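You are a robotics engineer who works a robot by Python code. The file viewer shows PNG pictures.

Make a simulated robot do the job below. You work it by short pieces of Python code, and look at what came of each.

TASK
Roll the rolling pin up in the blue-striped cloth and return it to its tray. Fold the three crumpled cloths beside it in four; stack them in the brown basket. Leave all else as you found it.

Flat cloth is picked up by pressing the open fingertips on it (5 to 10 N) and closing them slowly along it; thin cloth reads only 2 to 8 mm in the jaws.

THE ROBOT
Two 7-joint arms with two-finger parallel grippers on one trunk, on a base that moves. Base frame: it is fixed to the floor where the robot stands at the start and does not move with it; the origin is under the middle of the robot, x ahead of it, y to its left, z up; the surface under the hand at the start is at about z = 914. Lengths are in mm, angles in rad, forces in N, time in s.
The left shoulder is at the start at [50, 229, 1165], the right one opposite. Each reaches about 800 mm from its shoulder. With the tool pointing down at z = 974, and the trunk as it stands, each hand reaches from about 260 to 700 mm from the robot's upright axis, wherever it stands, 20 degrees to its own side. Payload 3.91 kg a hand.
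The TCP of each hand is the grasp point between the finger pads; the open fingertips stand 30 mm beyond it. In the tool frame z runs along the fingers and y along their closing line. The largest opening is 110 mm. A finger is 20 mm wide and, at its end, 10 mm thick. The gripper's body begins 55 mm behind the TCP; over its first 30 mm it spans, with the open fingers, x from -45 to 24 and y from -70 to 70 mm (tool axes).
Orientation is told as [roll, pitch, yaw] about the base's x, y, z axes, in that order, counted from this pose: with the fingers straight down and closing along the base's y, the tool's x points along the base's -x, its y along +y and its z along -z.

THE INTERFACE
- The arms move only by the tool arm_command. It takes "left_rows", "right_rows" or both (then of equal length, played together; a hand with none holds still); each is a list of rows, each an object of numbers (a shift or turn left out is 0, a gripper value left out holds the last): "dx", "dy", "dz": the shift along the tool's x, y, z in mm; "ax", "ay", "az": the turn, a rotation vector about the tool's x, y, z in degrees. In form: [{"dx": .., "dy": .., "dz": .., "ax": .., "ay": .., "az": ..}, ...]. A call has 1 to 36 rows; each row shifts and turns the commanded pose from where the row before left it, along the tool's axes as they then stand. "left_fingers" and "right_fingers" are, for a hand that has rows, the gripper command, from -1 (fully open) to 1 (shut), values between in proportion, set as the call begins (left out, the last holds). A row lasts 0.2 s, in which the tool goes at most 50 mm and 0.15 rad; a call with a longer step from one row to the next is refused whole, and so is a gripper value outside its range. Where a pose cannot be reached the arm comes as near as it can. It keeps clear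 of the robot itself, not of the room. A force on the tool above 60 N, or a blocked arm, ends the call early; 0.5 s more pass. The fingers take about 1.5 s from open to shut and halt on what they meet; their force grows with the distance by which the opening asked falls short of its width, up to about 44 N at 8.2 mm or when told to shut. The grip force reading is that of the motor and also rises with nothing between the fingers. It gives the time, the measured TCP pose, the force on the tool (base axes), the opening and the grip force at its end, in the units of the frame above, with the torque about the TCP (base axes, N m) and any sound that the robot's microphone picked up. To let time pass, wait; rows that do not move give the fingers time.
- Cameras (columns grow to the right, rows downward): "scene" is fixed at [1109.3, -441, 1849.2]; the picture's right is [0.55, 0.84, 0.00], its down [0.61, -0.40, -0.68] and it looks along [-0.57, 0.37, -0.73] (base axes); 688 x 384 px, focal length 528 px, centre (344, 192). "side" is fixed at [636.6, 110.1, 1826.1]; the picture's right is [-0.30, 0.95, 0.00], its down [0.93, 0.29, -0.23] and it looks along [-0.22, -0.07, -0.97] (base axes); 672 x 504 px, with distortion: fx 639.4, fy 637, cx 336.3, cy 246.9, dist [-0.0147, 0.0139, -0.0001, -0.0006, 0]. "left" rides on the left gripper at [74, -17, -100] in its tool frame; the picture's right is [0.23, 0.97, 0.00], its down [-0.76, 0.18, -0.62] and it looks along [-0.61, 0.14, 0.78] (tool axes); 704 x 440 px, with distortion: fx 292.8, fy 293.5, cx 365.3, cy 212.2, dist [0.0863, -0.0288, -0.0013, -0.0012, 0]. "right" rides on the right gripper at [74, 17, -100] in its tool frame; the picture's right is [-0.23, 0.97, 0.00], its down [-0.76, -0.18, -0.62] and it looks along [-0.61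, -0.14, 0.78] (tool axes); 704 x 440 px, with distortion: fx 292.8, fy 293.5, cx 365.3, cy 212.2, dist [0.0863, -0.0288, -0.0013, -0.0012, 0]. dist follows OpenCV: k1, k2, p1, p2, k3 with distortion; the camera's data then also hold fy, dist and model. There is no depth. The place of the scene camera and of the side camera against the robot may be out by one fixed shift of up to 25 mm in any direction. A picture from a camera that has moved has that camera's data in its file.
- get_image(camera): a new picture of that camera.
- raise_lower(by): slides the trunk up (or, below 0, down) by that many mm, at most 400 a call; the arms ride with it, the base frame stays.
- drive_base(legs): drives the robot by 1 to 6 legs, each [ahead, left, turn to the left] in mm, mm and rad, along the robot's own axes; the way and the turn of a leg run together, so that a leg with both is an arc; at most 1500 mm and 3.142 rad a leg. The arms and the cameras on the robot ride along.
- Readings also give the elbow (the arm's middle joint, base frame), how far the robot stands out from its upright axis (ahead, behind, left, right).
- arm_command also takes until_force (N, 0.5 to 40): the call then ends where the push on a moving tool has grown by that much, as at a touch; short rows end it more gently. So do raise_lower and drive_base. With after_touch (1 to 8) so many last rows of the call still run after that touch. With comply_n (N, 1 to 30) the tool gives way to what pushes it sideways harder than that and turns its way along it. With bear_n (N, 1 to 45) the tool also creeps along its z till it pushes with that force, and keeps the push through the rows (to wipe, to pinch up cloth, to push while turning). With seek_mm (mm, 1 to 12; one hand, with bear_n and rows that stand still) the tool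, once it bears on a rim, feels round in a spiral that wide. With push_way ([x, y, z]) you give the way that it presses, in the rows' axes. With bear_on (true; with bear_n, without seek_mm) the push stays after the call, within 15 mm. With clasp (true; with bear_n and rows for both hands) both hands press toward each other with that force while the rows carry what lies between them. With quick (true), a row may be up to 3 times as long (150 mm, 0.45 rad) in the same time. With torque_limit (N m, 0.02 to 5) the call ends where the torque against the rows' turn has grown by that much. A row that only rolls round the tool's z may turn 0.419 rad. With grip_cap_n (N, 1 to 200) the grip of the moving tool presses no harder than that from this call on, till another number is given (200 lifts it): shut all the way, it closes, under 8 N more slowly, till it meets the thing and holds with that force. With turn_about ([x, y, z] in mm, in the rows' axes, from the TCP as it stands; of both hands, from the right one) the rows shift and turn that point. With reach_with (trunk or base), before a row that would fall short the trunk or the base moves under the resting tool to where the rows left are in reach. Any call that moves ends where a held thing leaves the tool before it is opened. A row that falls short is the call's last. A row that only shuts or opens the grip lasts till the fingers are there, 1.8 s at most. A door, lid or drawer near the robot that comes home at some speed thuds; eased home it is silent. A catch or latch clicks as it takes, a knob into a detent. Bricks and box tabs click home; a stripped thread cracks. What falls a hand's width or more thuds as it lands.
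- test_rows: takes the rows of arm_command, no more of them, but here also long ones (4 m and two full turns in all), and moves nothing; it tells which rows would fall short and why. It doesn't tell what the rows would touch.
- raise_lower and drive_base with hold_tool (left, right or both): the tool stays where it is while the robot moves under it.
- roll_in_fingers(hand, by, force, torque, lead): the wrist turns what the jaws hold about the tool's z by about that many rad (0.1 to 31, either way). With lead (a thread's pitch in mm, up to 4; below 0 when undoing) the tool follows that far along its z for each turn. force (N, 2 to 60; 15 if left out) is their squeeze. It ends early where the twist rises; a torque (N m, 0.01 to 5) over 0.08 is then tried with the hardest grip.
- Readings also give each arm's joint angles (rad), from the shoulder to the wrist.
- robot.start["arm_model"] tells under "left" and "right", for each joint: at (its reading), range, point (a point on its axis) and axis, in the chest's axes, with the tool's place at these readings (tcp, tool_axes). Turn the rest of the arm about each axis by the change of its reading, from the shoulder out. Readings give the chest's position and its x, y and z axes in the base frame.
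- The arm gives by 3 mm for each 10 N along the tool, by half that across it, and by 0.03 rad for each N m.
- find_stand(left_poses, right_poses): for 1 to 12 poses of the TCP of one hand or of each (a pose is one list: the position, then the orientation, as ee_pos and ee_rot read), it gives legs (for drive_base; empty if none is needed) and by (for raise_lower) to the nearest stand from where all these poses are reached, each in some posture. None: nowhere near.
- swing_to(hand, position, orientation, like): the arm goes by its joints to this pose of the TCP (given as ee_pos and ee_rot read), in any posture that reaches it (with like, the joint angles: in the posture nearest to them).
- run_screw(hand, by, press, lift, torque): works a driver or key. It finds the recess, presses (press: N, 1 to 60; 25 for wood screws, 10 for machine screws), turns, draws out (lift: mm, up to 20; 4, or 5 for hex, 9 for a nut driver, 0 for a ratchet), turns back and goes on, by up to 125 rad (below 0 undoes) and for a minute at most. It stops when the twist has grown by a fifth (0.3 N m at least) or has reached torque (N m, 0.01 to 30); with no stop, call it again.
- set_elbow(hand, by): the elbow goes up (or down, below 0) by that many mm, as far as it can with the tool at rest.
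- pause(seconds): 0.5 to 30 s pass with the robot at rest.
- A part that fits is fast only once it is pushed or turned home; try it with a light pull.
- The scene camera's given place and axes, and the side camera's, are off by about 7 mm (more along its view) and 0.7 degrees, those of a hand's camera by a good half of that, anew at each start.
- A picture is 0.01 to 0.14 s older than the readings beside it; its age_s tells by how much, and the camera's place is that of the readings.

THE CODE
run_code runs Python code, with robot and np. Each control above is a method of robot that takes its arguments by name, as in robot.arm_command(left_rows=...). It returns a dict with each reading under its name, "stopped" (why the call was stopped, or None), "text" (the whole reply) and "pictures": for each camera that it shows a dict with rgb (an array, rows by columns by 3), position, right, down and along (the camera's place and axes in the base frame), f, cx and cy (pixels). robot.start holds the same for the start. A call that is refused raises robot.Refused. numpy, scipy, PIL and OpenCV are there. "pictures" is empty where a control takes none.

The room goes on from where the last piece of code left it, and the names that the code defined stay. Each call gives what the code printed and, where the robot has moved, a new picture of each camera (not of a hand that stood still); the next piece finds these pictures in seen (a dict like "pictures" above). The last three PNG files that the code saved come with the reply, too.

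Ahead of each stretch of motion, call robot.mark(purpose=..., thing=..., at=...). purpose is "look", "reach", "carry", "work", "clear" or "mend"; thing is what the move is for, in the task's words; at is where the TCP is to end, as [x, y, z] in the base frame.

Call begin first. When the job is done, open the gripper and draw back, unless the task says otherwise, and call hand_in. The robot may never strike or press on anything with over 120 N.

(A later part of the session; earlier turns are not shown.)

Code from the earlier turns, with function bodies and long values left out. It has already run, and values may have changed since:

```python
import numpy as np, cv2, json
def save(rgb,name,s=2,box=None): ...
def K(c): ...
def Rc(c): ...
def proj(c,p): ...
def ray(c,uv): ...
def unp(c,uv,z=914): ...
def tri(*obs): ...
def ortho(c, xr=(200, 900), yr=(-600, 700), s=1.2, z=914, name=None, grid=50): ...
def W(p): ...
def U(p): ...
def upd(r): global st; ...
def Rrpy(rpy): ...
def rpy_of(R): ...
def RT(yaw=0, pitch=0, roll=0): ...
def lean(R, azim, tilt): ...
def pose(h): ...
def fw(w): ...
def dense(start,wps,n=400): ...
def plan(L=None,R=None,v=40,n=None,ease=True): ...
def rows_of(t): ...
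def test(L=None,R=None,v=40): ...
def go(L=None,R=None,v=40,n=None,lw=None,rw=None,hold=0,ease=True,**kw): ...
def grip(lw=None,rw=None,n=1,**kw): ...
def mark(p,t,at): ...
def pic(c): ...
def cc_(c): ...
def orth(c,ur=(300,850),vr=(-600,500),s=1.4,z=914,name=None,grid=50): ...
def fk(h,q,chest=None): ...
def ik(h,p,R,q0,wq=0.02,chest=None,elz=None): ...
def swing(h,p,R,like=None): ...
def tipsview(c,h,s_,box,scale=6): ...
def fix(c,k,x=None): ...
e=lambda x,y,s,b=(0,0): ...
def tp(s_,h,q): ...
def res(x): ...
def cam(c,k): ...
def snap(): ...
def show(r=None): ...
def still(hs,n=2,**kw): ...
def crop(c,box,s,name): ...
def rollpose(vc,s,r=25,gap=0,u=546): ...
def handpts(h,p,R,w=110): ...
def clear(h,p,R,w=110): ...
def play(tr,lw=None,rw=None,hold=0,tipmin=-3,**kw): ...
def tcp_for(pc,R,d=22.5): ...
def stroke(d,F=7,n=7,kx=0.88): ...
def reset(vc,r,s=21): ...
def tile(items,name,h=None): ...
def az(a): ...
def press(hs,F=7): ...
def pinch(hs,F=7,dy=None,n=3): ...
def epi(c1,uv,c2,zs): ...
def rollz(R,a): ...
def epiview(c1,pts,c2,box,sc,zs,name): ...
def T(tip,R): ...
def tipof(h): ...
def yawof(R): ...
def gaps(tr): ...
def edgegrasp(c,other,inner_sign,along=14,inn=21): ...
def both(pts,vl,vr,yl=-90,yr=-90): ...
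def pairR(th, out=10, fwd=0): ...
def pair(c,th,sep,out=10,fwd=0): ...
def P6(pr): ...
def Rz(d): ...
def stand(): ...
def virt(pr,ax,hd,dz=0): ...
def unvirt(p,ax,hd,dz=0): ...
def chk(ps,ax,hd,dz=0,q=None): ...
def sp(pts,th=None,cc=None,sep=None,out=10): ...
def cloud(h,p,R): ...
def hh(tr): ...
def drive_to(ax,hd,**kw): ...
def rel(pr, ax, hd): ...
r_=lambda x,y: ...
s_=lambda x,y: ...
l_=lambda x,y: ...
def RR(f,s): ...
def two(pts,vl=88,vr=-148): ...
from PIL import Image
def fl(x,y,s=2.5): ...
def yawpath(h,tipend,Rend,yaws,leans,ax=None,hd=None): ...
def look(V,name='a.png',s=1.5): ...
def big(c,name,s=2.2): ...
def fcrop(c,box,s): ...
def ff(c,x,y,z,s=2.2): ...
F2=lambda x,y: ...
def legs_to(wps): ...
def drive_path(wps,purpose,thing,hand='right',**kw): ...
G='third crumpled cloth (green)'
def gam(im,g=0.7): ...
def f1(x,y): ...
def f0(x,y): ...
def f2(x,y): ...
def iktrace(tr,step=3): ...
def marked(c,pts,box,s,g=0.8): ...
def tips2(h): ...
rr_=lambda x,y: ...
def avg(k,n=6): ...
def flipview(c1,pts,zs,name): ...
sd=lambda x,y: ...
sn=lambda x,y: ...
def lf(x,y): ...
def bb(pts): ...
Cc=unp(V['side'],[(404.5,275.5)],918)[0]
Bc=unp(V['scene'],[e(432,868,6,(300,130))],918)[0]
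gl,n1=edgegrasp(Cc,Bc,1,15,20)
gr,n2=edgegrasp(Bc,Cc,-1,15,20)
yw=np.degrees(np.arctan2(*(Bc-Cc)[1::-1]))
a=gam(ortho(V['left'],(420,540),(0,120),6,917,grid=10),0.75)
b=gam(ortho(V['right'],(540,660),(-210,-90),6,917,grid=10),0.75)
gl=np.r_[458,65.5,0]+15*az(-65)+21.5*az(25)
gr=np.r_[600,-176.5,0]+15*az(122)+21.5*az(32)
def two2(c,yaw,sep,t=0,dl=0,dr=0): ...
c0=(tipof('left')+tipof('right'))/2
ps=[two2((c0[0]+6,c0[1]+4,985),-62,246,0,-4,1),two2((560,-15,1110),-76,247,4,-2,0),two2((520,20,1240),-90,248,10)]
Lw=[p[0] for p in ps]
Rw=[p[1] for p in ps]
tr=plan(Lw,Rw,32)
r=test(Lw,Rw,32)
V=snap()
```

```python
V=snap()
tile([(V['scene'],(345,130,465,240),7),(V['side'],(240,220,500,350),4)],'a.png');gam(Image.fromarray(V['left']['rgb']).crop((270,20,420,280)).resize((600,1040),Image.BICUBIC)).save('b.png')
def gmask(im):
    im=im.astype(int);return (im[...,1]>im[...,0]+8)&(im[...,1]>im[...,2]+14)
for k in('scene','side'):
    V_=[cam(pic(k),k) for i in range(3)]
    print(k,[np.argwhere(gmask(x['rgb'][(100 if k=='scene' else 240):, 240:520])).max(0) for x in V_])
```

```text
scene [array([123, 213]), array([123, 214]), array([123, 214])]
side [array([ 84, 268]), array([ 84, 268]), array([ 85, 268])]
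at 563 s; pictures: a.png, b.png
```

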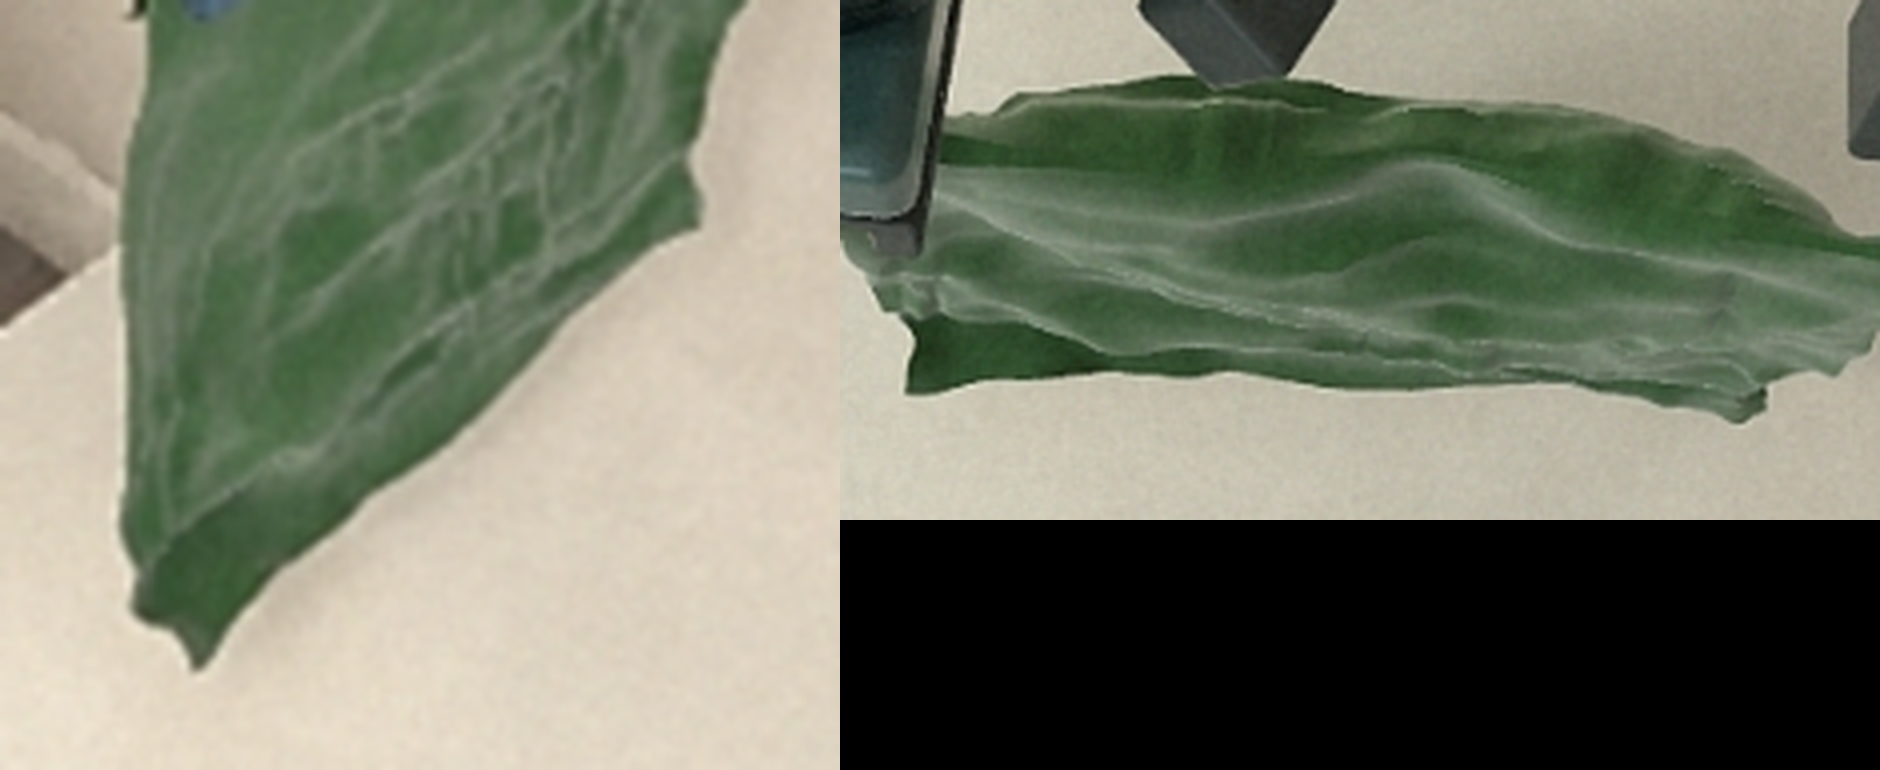

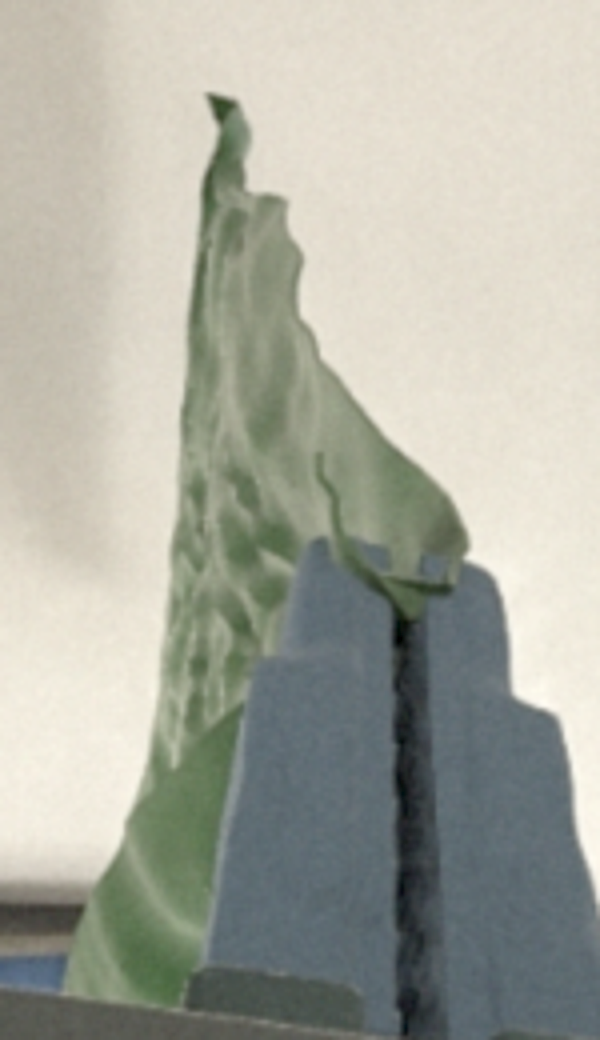

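```python
sn=lambda x,y:e(x,y,7,(345,130));sd=lambda x,y:e(x-840,y,4,(240,220));lf=lambda x,y:e(x,y,4,(270,20))
print('A',tri((V['scene'],sn(198,668)),(V['side'],sd(907,393))))
print('A bend',tri((V['scene'],sn(132,605)),(V['side'],sd(903,315))))
print('A bend2',tri((V['scene'],sn(125,520)),(V['side'],sd(885,310))))
print('D',tri((V['scene'],sn(700,228)),(V['side'],sd(1740,422))),tri((V['left'],lf(207,94)),(V['side'],sd(1765,388))),tri((V['left'],lf(207,94)),(V['scene'],sn(700,228))))
for q in [(370,497),(470,425),(560,325),(650,245)]:
    best=None
    for x,y in [(960,385),(1030,377),(1100,374),(1170,375),(1230,374),(1300,382),(1380,389),(1450,388),(1520,383),(1580,386),(1640,398),(1700,408)]:
        p,rs=tri((V['scene'],sn(*q)),(V['side'],sd(x,y)))
        if best is None or rs[0]<best[1][0]: best=(p,rs)
    print('hem',best)
print(tipof('left'),tipof('right'))
```

```text
A (array([ 554.4, -124.9, 1006.1]), [0.4, 0.4])
A bend (array([ 530.8, -128.4, 1017.2]), [0.1, 0.1])
A bend2 (array([ 532.4, -130.1, 1055.9]), [3.4, 3.4])
D (array([531.1, 142.3, 991. ]), [0.3, 0.3]) (array([515.4, 149.4, 984. ]), [2.8, 2.8]) (array([519. , 150.3, 979.1]), [6.5, 6.5])
hem (array([533.6, -23.8, 986.5]), [0.0, 0.0])
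hem (array([532.4,  25.7, 982. ]), [0.1, 0.1])
hem (array([528.2,  70.8, 993.5]), [1.7, 1.7])
hem (array([525.1, 128.3, 987.5]), [2.5, 2.5])
[ 520.2956466   143.55738867 1237.36367814] [ 521.74408968 -104.17946789 1236.59279982]
at 563 s; pictures: none, as the robot has not moved
```

```python
def tw(pts,vc=20,sep=248):
    ps=[two2((u,vc,z),-90,sep,t) for u,z,t in pts];return [p[0] for p in ps],[p[1] for p in ps]
L1,R1=tw([(450,1220,5),(378,1192,0)])
L2_,R2_=tw([(425,1166,-2),(510,1118,-4),(590,1062,-4),(640,1020,-2)])
r=test(L1+L2_,R1+R2_,30)
if 'every row' in r['text']:
    mark('work',G,L2_[-1][0]);go(L1,R1,v=32);go(L2_,R2_,v=32,hold=1);show()
V=snap();gam(ortho(V['side'],(380,720),(-200,240),3,917),0.8).save('a.png');tile([(V['scene'],(330,110,540,300),6)],'b.png')
```

```text
every row is in reach
l [ 641.4  142.2 1049.7] rpy [ -2.    0.  -90.4] F [-0.3  0.3  0. ] w 2.5 g 23.2 el [ 408.  323. 1233.] q [ 1.81  0.33 -1.76  1.08  1.84 -1.6  -0.87]
r [ 641.7 -105.3 1049.9] rpy [ -1.9  -0.2 -90.2] F [-0.2  0.2 -0.2] w 2.5 g 22.6 el [ 420. -300. 1242.] q [ 1.84  0.33 -1.82  1.12 -1.25  1.57 -0.79]
 t 567.9 chest [  72.    3. 1167.] ['stops so far: 1, the hardest at 68 N']
at 568 s; pictures: scene, right, left, side, a.png, b.png
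```

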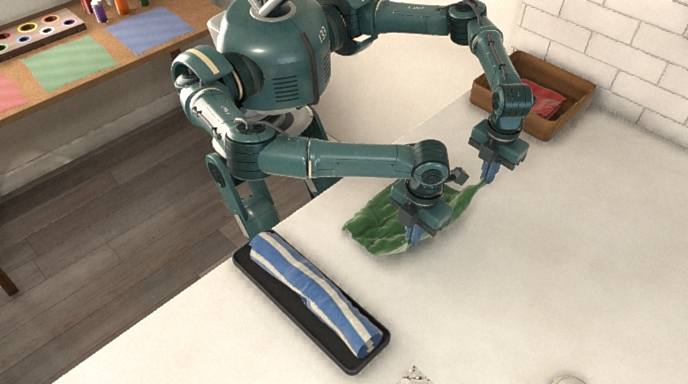

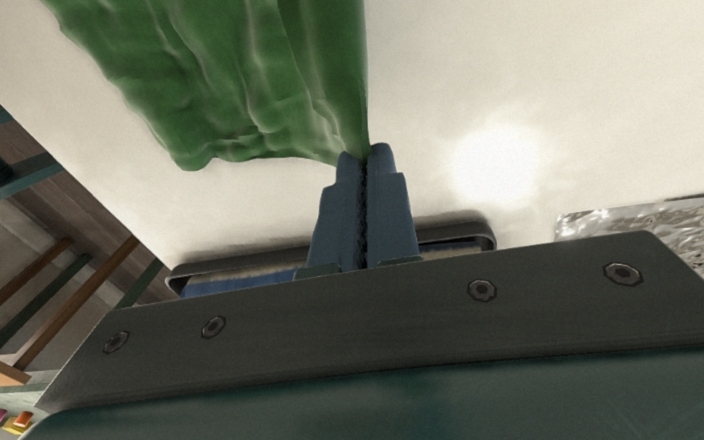

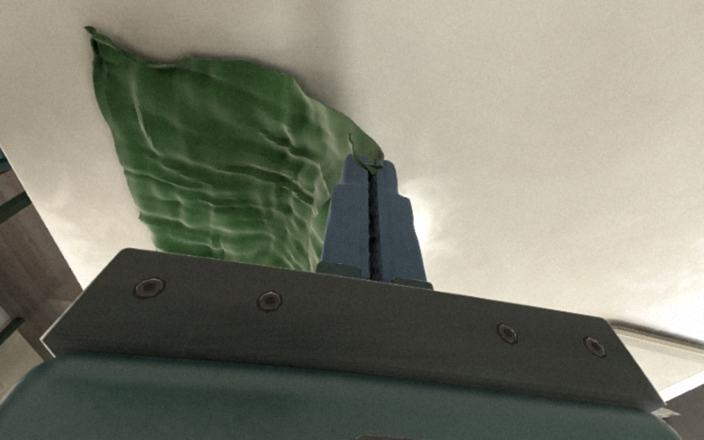

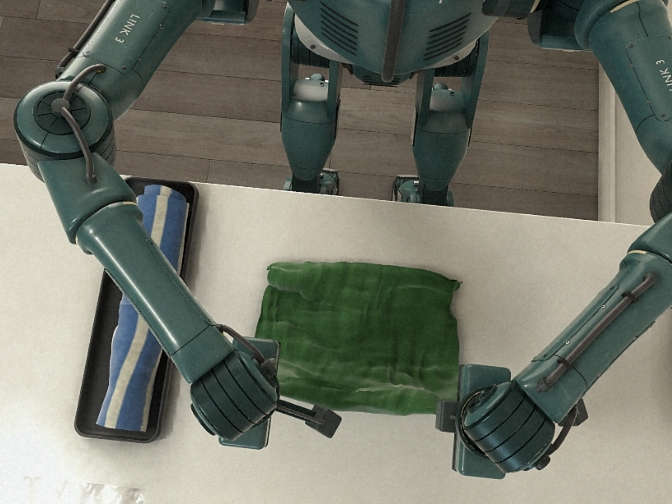

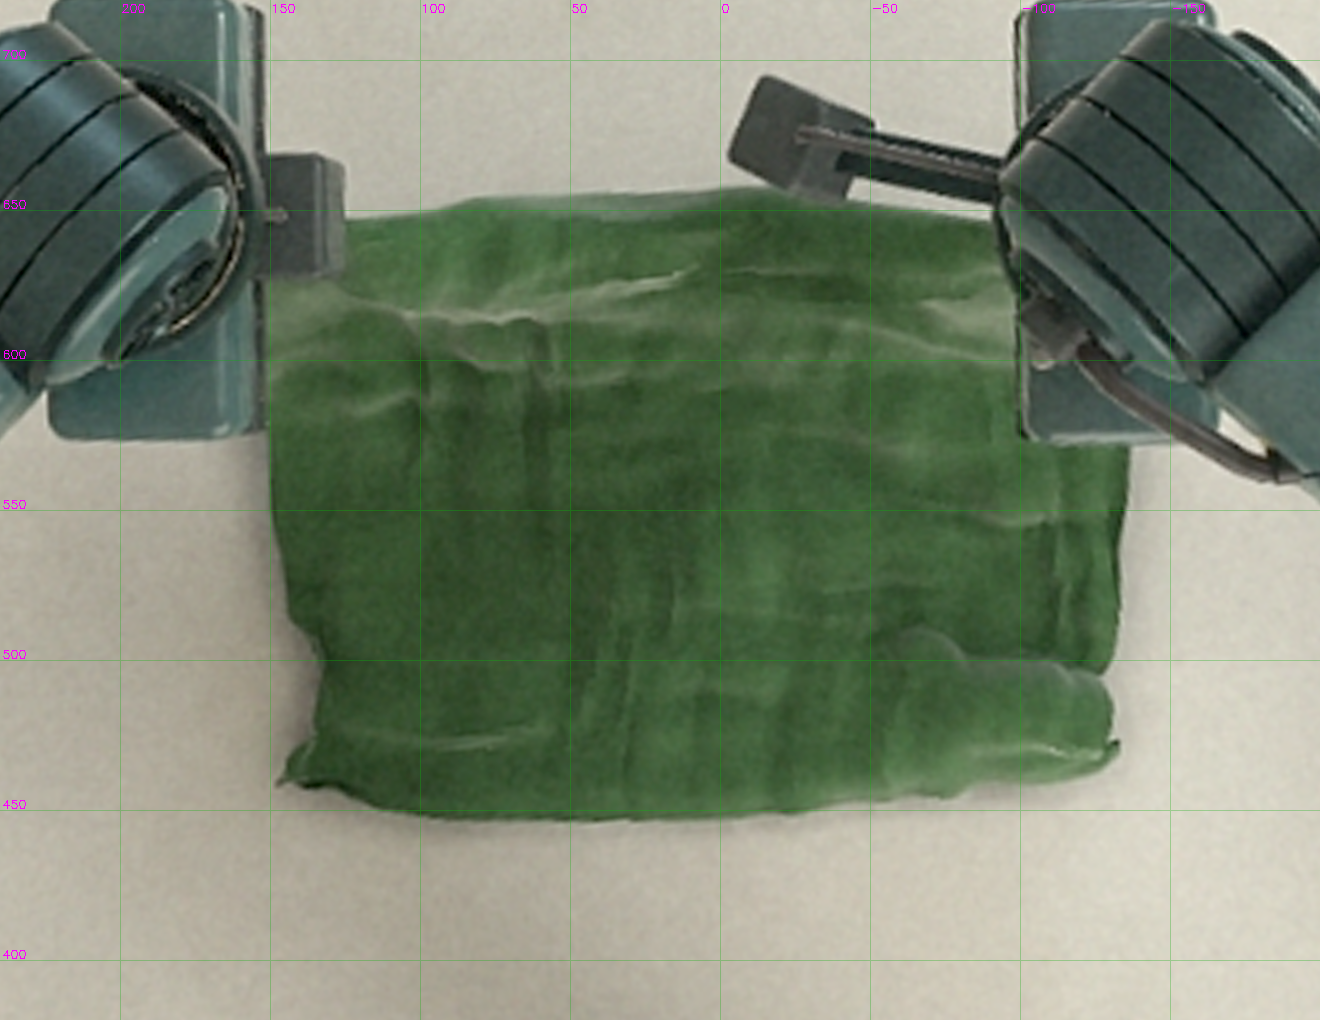

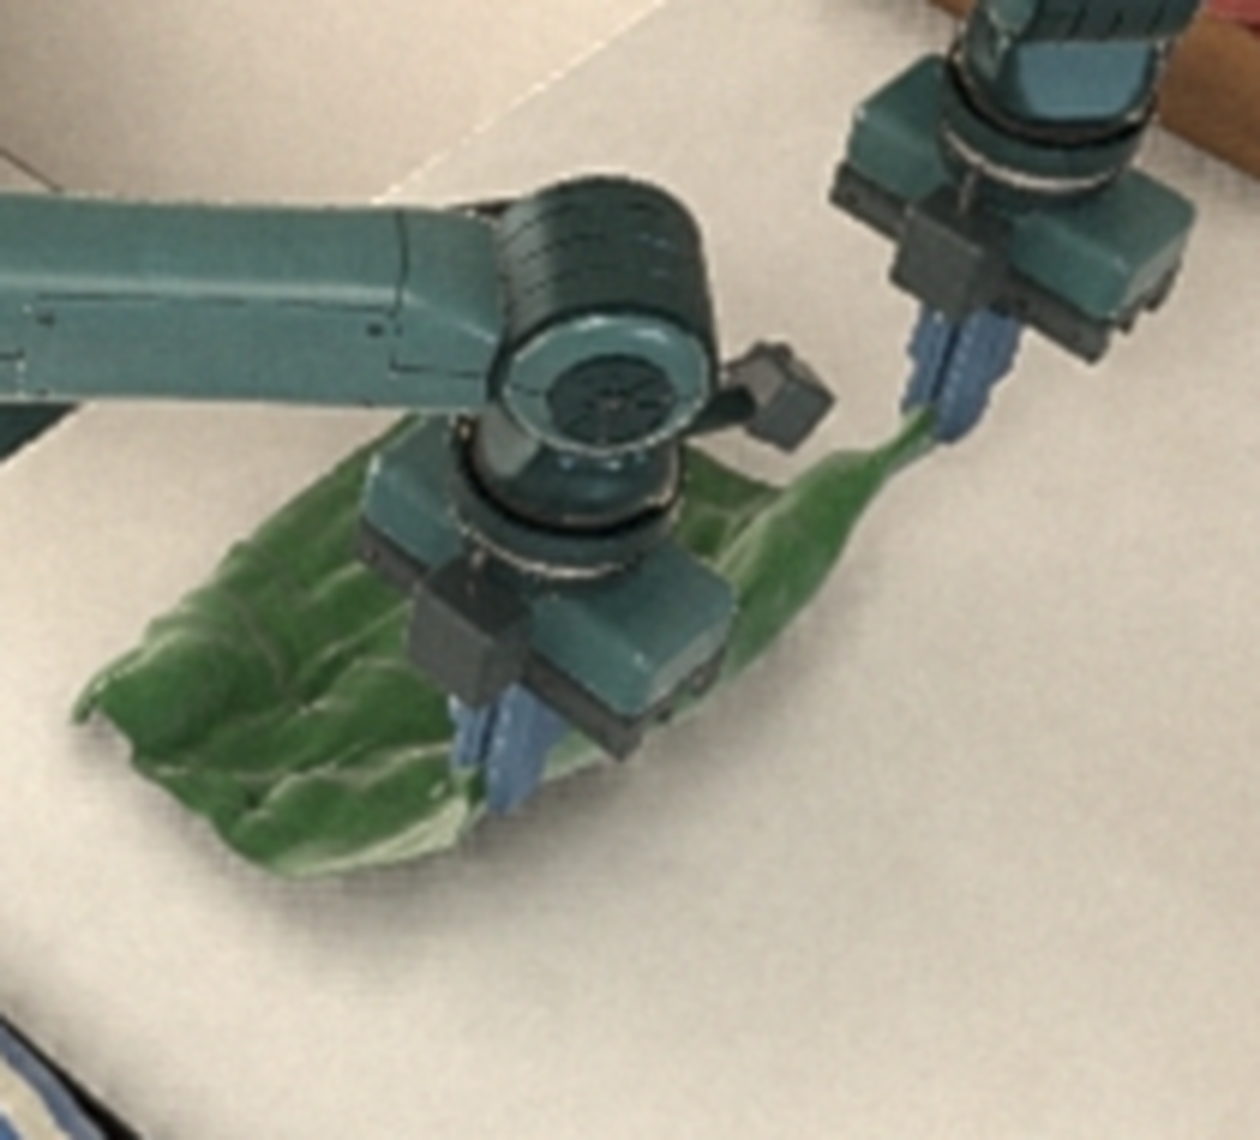

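```python
ps=[two2((u,vc,z),-90,248,t) for u,vc,z,t in [(585,16,1010,0),(525,12,982,3),(483,10,950,3),(470,9.5,932,2)]]
Lw=[p[0] for p in ps];Rw=[p[1] for p in ps]
mark('work',G,Lw[-1][0]);go(Lw,Rw,v=24,hold=1);show()
V=snap();gam(ortho(V['side'],(380,680),(-200,240),3,920),0.8).save('a.png');tile([(V['scene'],(300,110,510,290),6)],'b.png')
tile([(V['left'],(200,40,560,290),2.5),(V['right'],(200,20,560,270),2.5)],'c.png')
```

```text
l [469.1 133.  962.5] rpy [  1.9   0.  -89.9] F [-0.1  0.1  0.1] w 2.5 g 23.6 el [ 367.  410. 1221.] q [ 1.8   0.64 -1.89  2.01  1.63 -1.33 -0.26]
r [ 468.3 -114.8  962.3] rpy [  2.    0.  -89.9] F [-0.1  0.1 -0.2] w 2.5 g 22.5 el [ 381. -393. 1231.] q [ 1.85  0.66 -1.94  2.05 -1.49  1.29 -0.21]
 t 570.5 chest [  73.    3. 1167.] ['stops so far: 1, the hardest at 68 N']
at 571 s; pictures: scene, right, left, side, a.png, b.png, c.png
```

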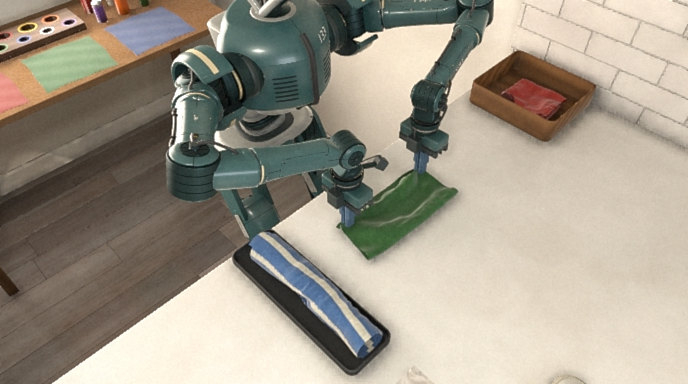

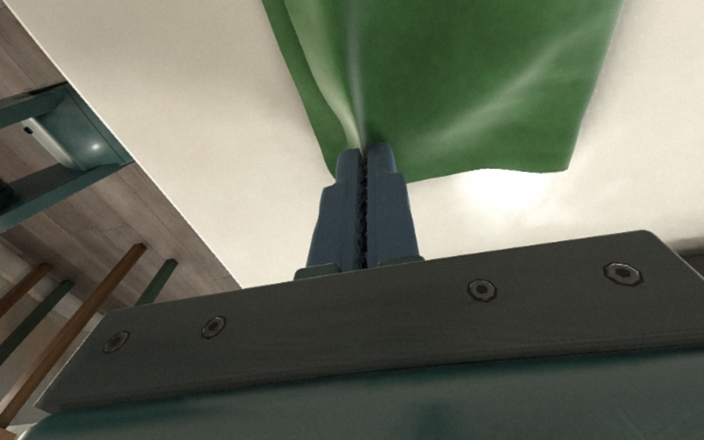

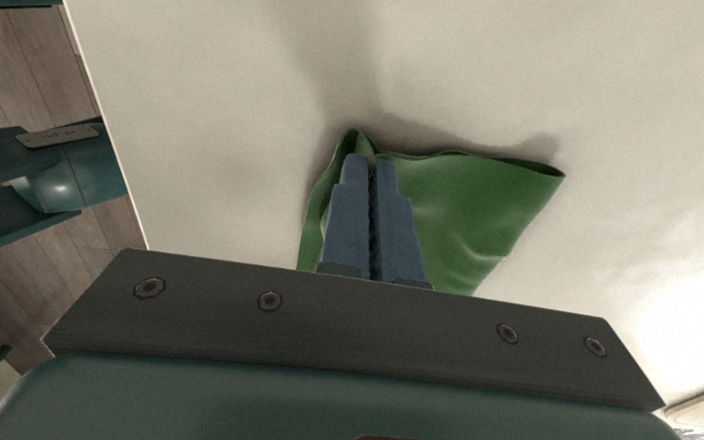

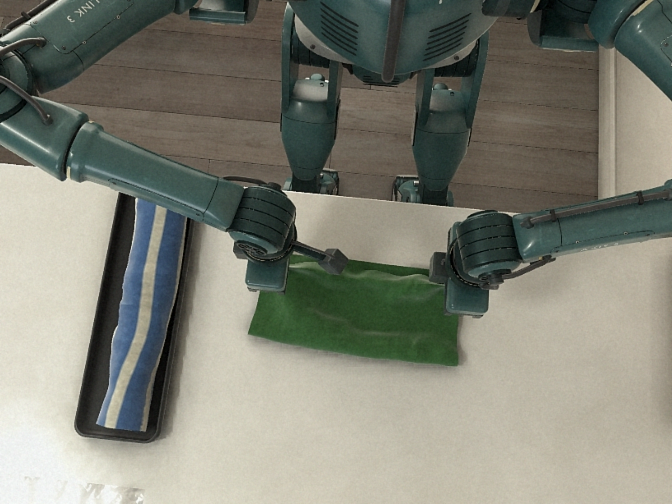

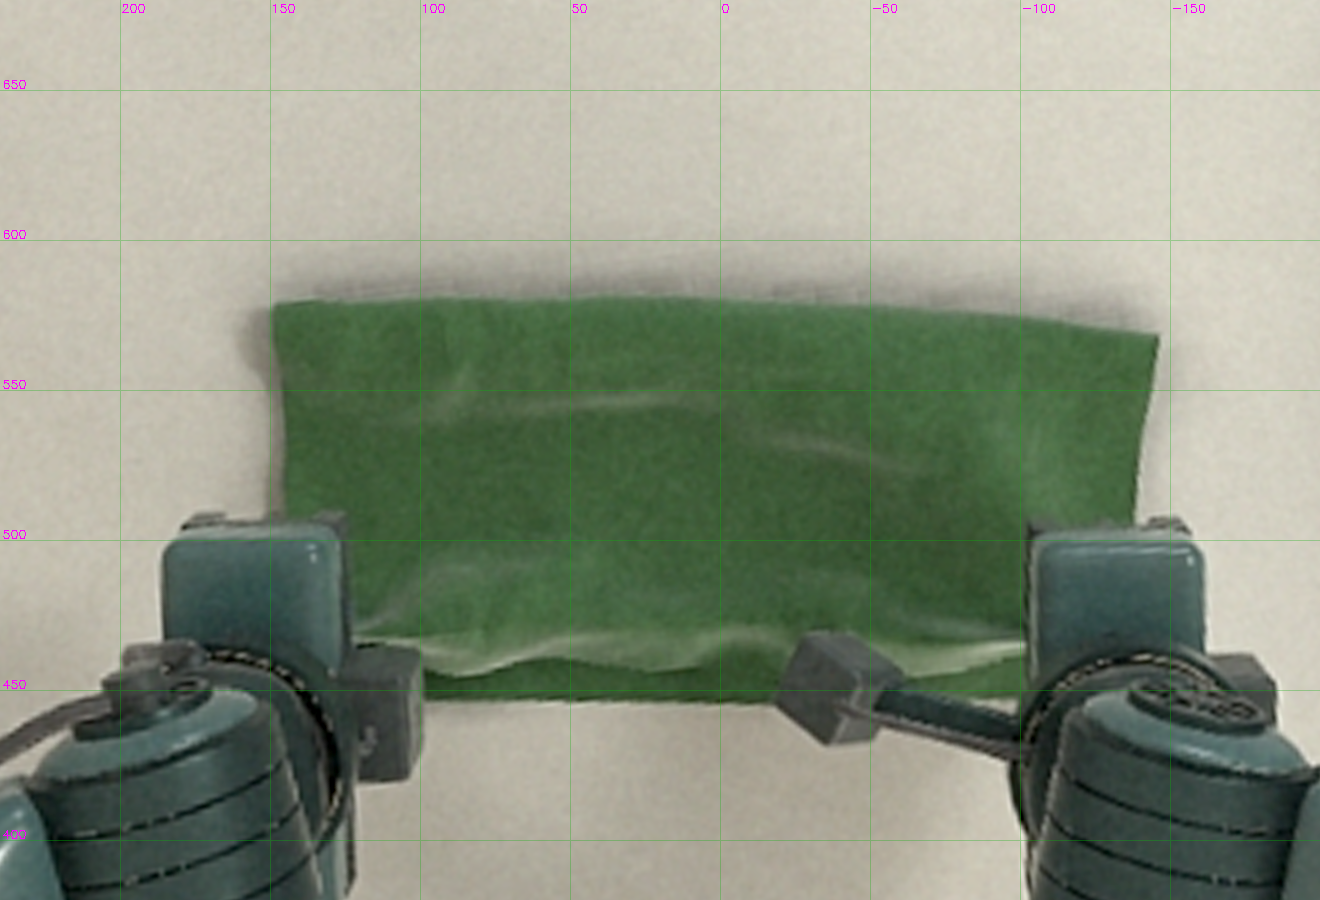

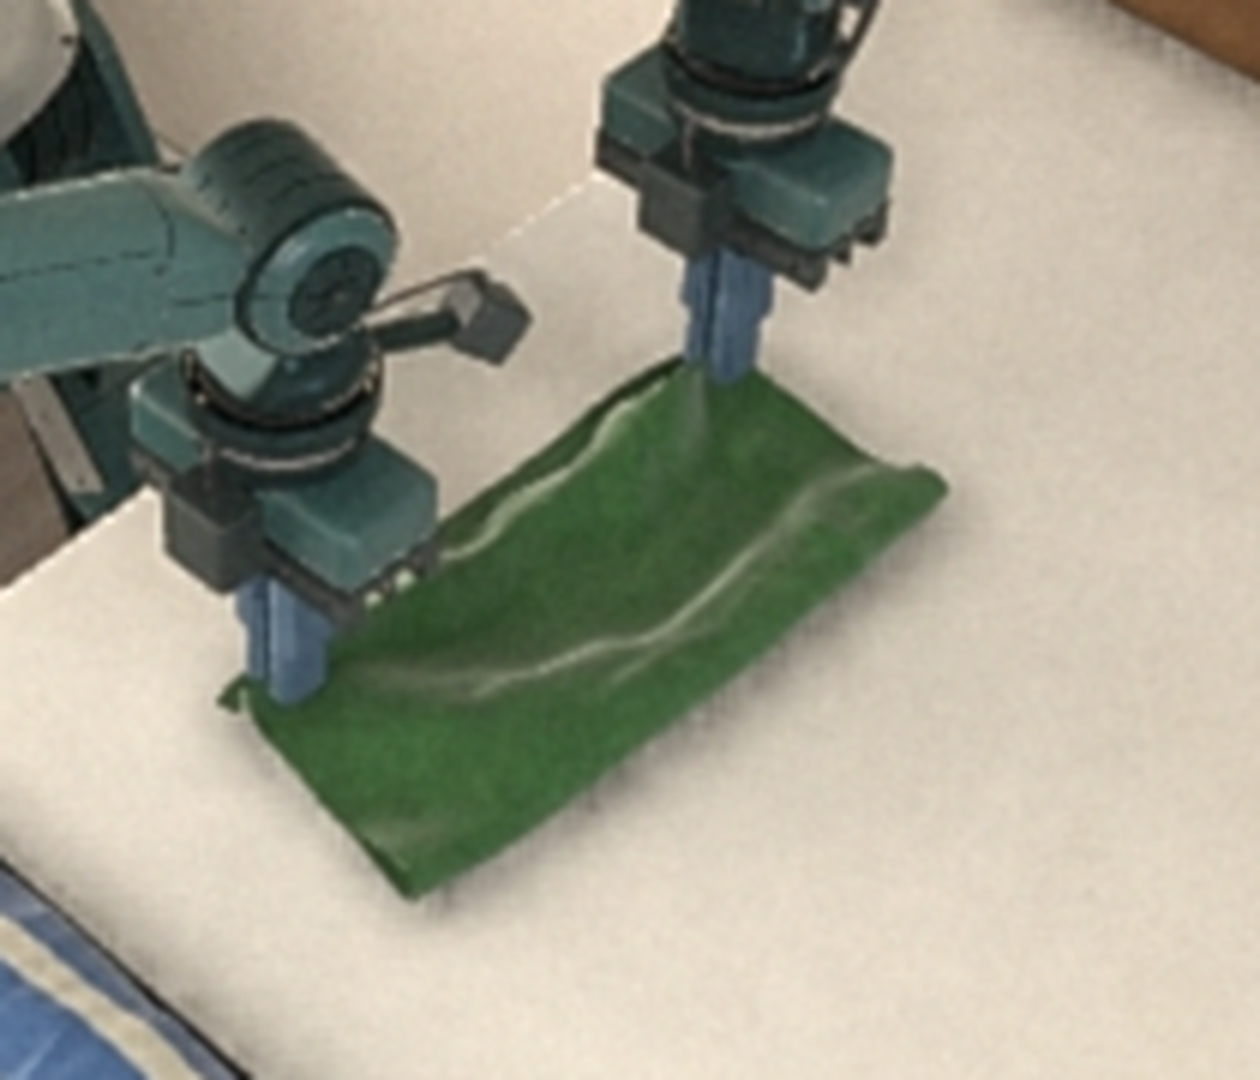

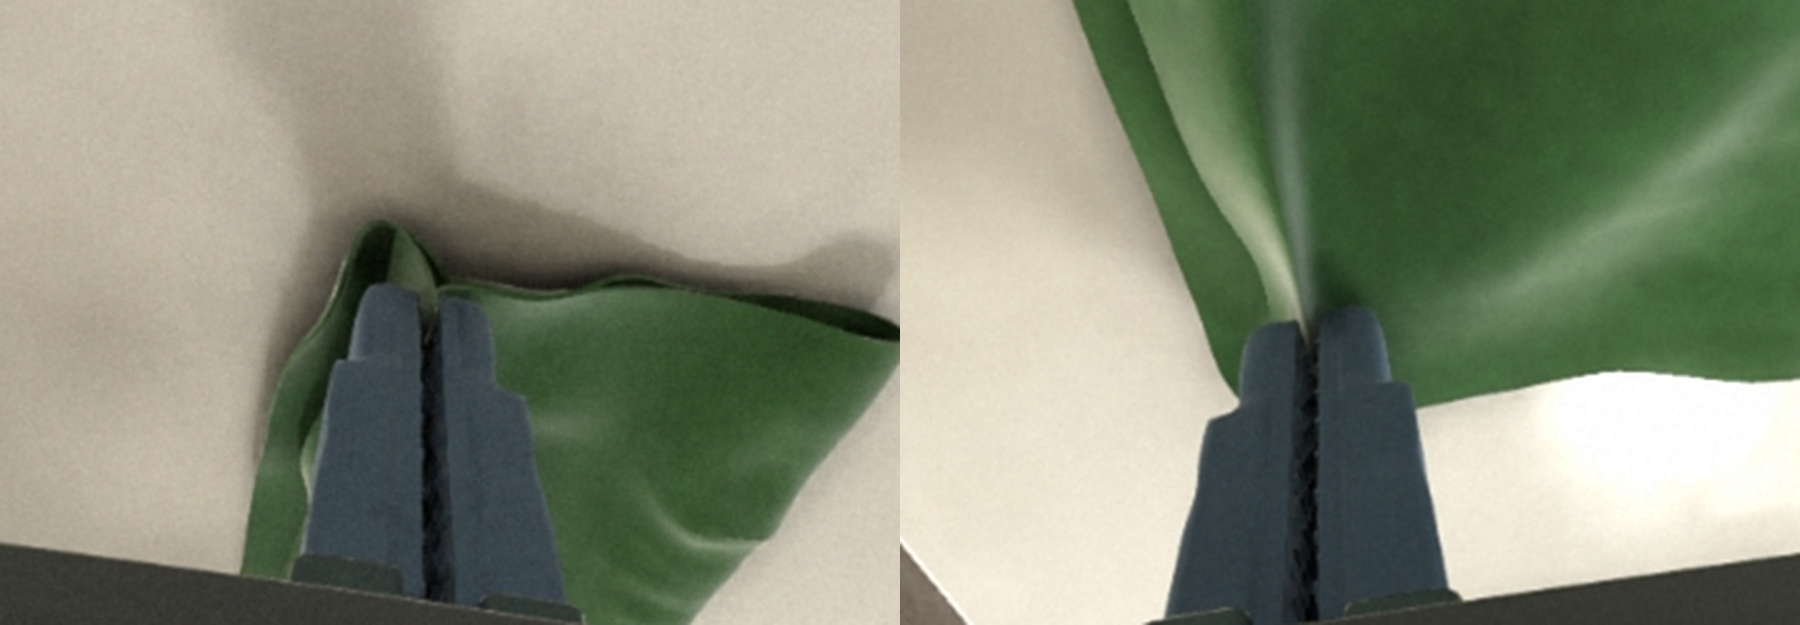

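```python
ps=[two2((468,9.5,927),-90,248,1)]
mark('work',G,ps[0][0][0]);go([ps[0][0]],[ps[0][1]],n=2)
mark('clear',G,ps[0][0][0]+[0,0,45]);grip(lw=30,rw=30)
pl,pr=pair((513,5,1000),0,104,7)
Lw=[T((468,136,968),RT(-88)),T((455,105,1005),lean(RT(-45),0,3)),pl]
Rw=[T((468,-117,968),RT(-92)),T((535,-95,1005),lean(RT(-138),180,3)),pr]
tr=plan(Lw,Rw,36);print(hh(tr));iktrace(tr,5);r=test(Lw,Rw,36)
```

```text
[96, 98, 102, 105, 109, 115, 119, 108, 100, 94, 86, 70, 47, 31, 21, 18, 22, 31, 35]
0 | [ 1.79  0.64 -1.89  2.01  1.63 -1.32 -0.26] 0.0 0.0 el[ 368.  410. 1217.] p[467. 133. 956.] | [ 1.84  0.65 -1.94  2.03 -1.48  1.29 -0.22] 0.0 0.0 el[ 383. -392. 1227.] p[ 468. -114.  957.]
5 | [ 1.92  0.65 -1.82  2.02  1.79 -1.41  0.05] 0.0 0.0 el[ 358.  411. 1251.] p[ 463.  130. 1022.] | [ 1.95  0.63 -1.88  1.92 -1.29  1.41  0.01] 0.0 0.0 el[ 377. -386. 1258.] p[ 487. -113. 1022.]
10 | [ 1.98  0.57 -1.83  2.03  1.82 -1.38  0.63] 0.0 0.0 el[ 365.  390. 1271.] p[ 453.  103. 1035.] | [ 1.95  0.49 -1.9   1.64 -1.19  1.44  0.38] 0.0 0.0 el[ 395. -348. 1266.] p[ 538.  -93. 1035.]
15 | [ 2.01  0.37 -1.85  1.95  1.81 -1.31  1.27] 0.0 0.0 el[ 386.  332. 1287.] p[ 455.   42. 1033.] | [ 1.93  0.26 -1.93  1.38 -1.09  1.45  0.82] 0.0 0.0 el[ 417. -280. 1266.] p[ 563.  -33. 1033.]
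18 | [ 2.01  0.24 -1.85  1.87  1.82 -1.29  1.53] 0.0 0.0 el[ 395.  294. 1293.] p[ 457.    5. 1030.] | [ 1.91  0.13 -1.94  1.24 -1.04  1.46  1.01] 0.0 0.0 el[ 423. -240. 1262.] p[ 569.    5. 1030.]
every row is in reach
at 577 s; pictures: scene, right, left, side
```

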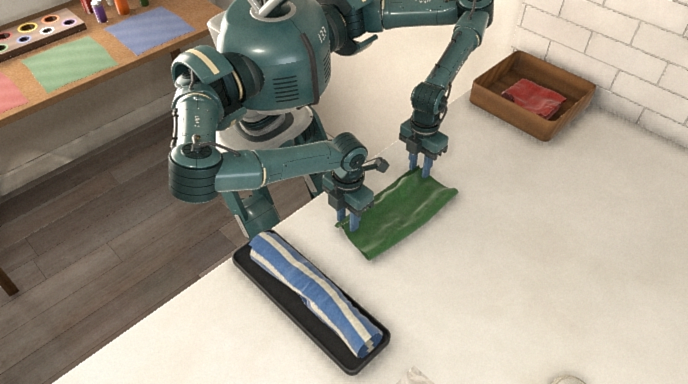

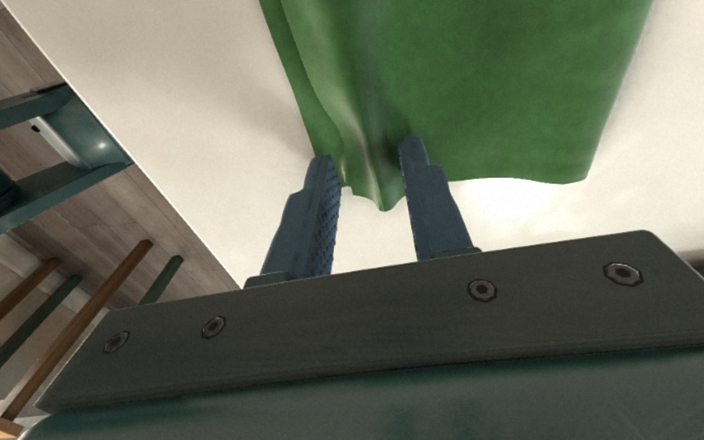

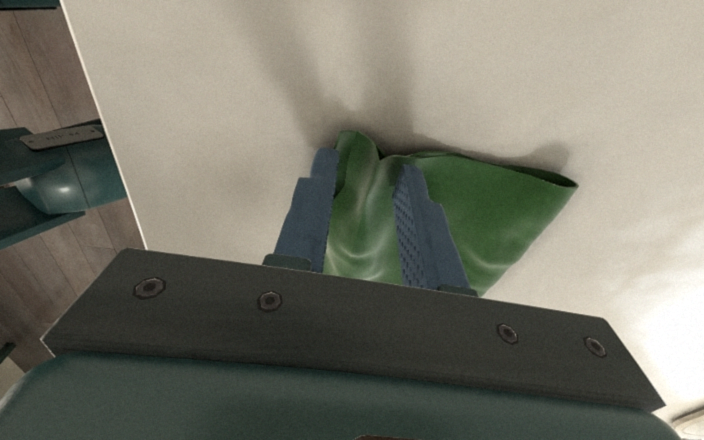

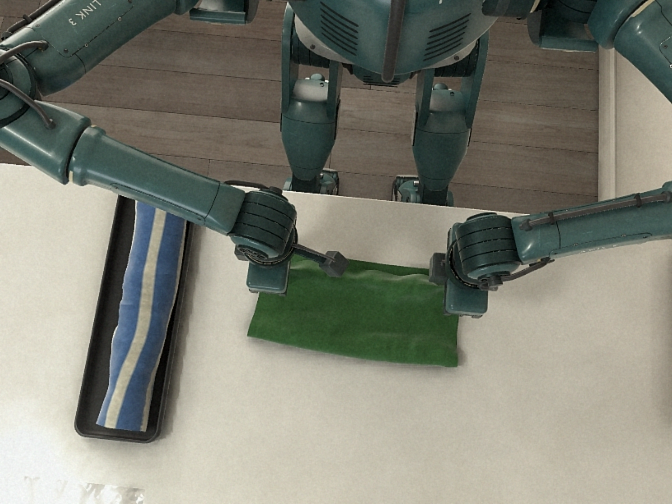

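```python
Lw=[T((467,135,962),RT(-87)),T((452,100,1000),lean(RT(-25),0,5)),pl]
Rw=[T((469,-116,962),RT(-93)),T((555,-88,1000),lean(RT(-158),180,5)),pr]
tr=plan(Lw,Rw,36);print(hh(tr))
k=3
t1={h:t[:k+1] for h,t in tr.items()};t2={h:t[k:] for h,t in tr.items()}
print([round(float(x[0][2])) for x in tr['left']])
mark('reach',G,pl[0]);play(t1);play(t2,lw=66,rw=66,hold=1);show()
V=snap();gam(ortho(V['side'],(380,680),(-200,240),3,920),0.8).save('a.png');tile([(V['scene'],(300,110,510,290),6)],'b.png')
a=gam(ortho(V['left'],(410,620),(-170,180),3,921,grid=25),0.75);b=gam(ortho(V['right'],(410,620),(-170,180),3,921,grid=25),0.75)
Image.fromarray(np.vstack([a,b])).save('c.png')
```

```text
[96, 98, 101, 106, 112, 119, 121, 112, 106, 103, 101, 94, 82, 68, 47, 34, 29, 32, 35]
[956, 971, 993, 1000, 1007, 1012, 1017, 1021, 1024, 1026, 1028, 1029, 1030, 1030, 1030, 1030, 1030, 1030, 1030]
l [ 456.7    4.8 1030.2] rpy [-0.  -7.1 -0.3] F [-0.1  0.3  0.2] w 66.6 g 0.0 el [ 396.  295. 1288.] q [ 2.    0.24 -1.83  1.88  1.8  -1.31  1.54]
r [ 568.6    4.8 1029.9] rpy [  0.2  -7.1 179.9] F [-0.2  0.   0. ] w 66.6 g 0.0 el [ 425. -242. 1257.] q [ 1.89  0.14 -1.9   1.23 -1.07  1.48  1.03]
 t 581.2 chest [  73.    3. 1167.] ['stops so far: 1, the hardest at 68 N']
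at 581 s; pictures: scene, right, left, side, a.png, b.png, c.png
```

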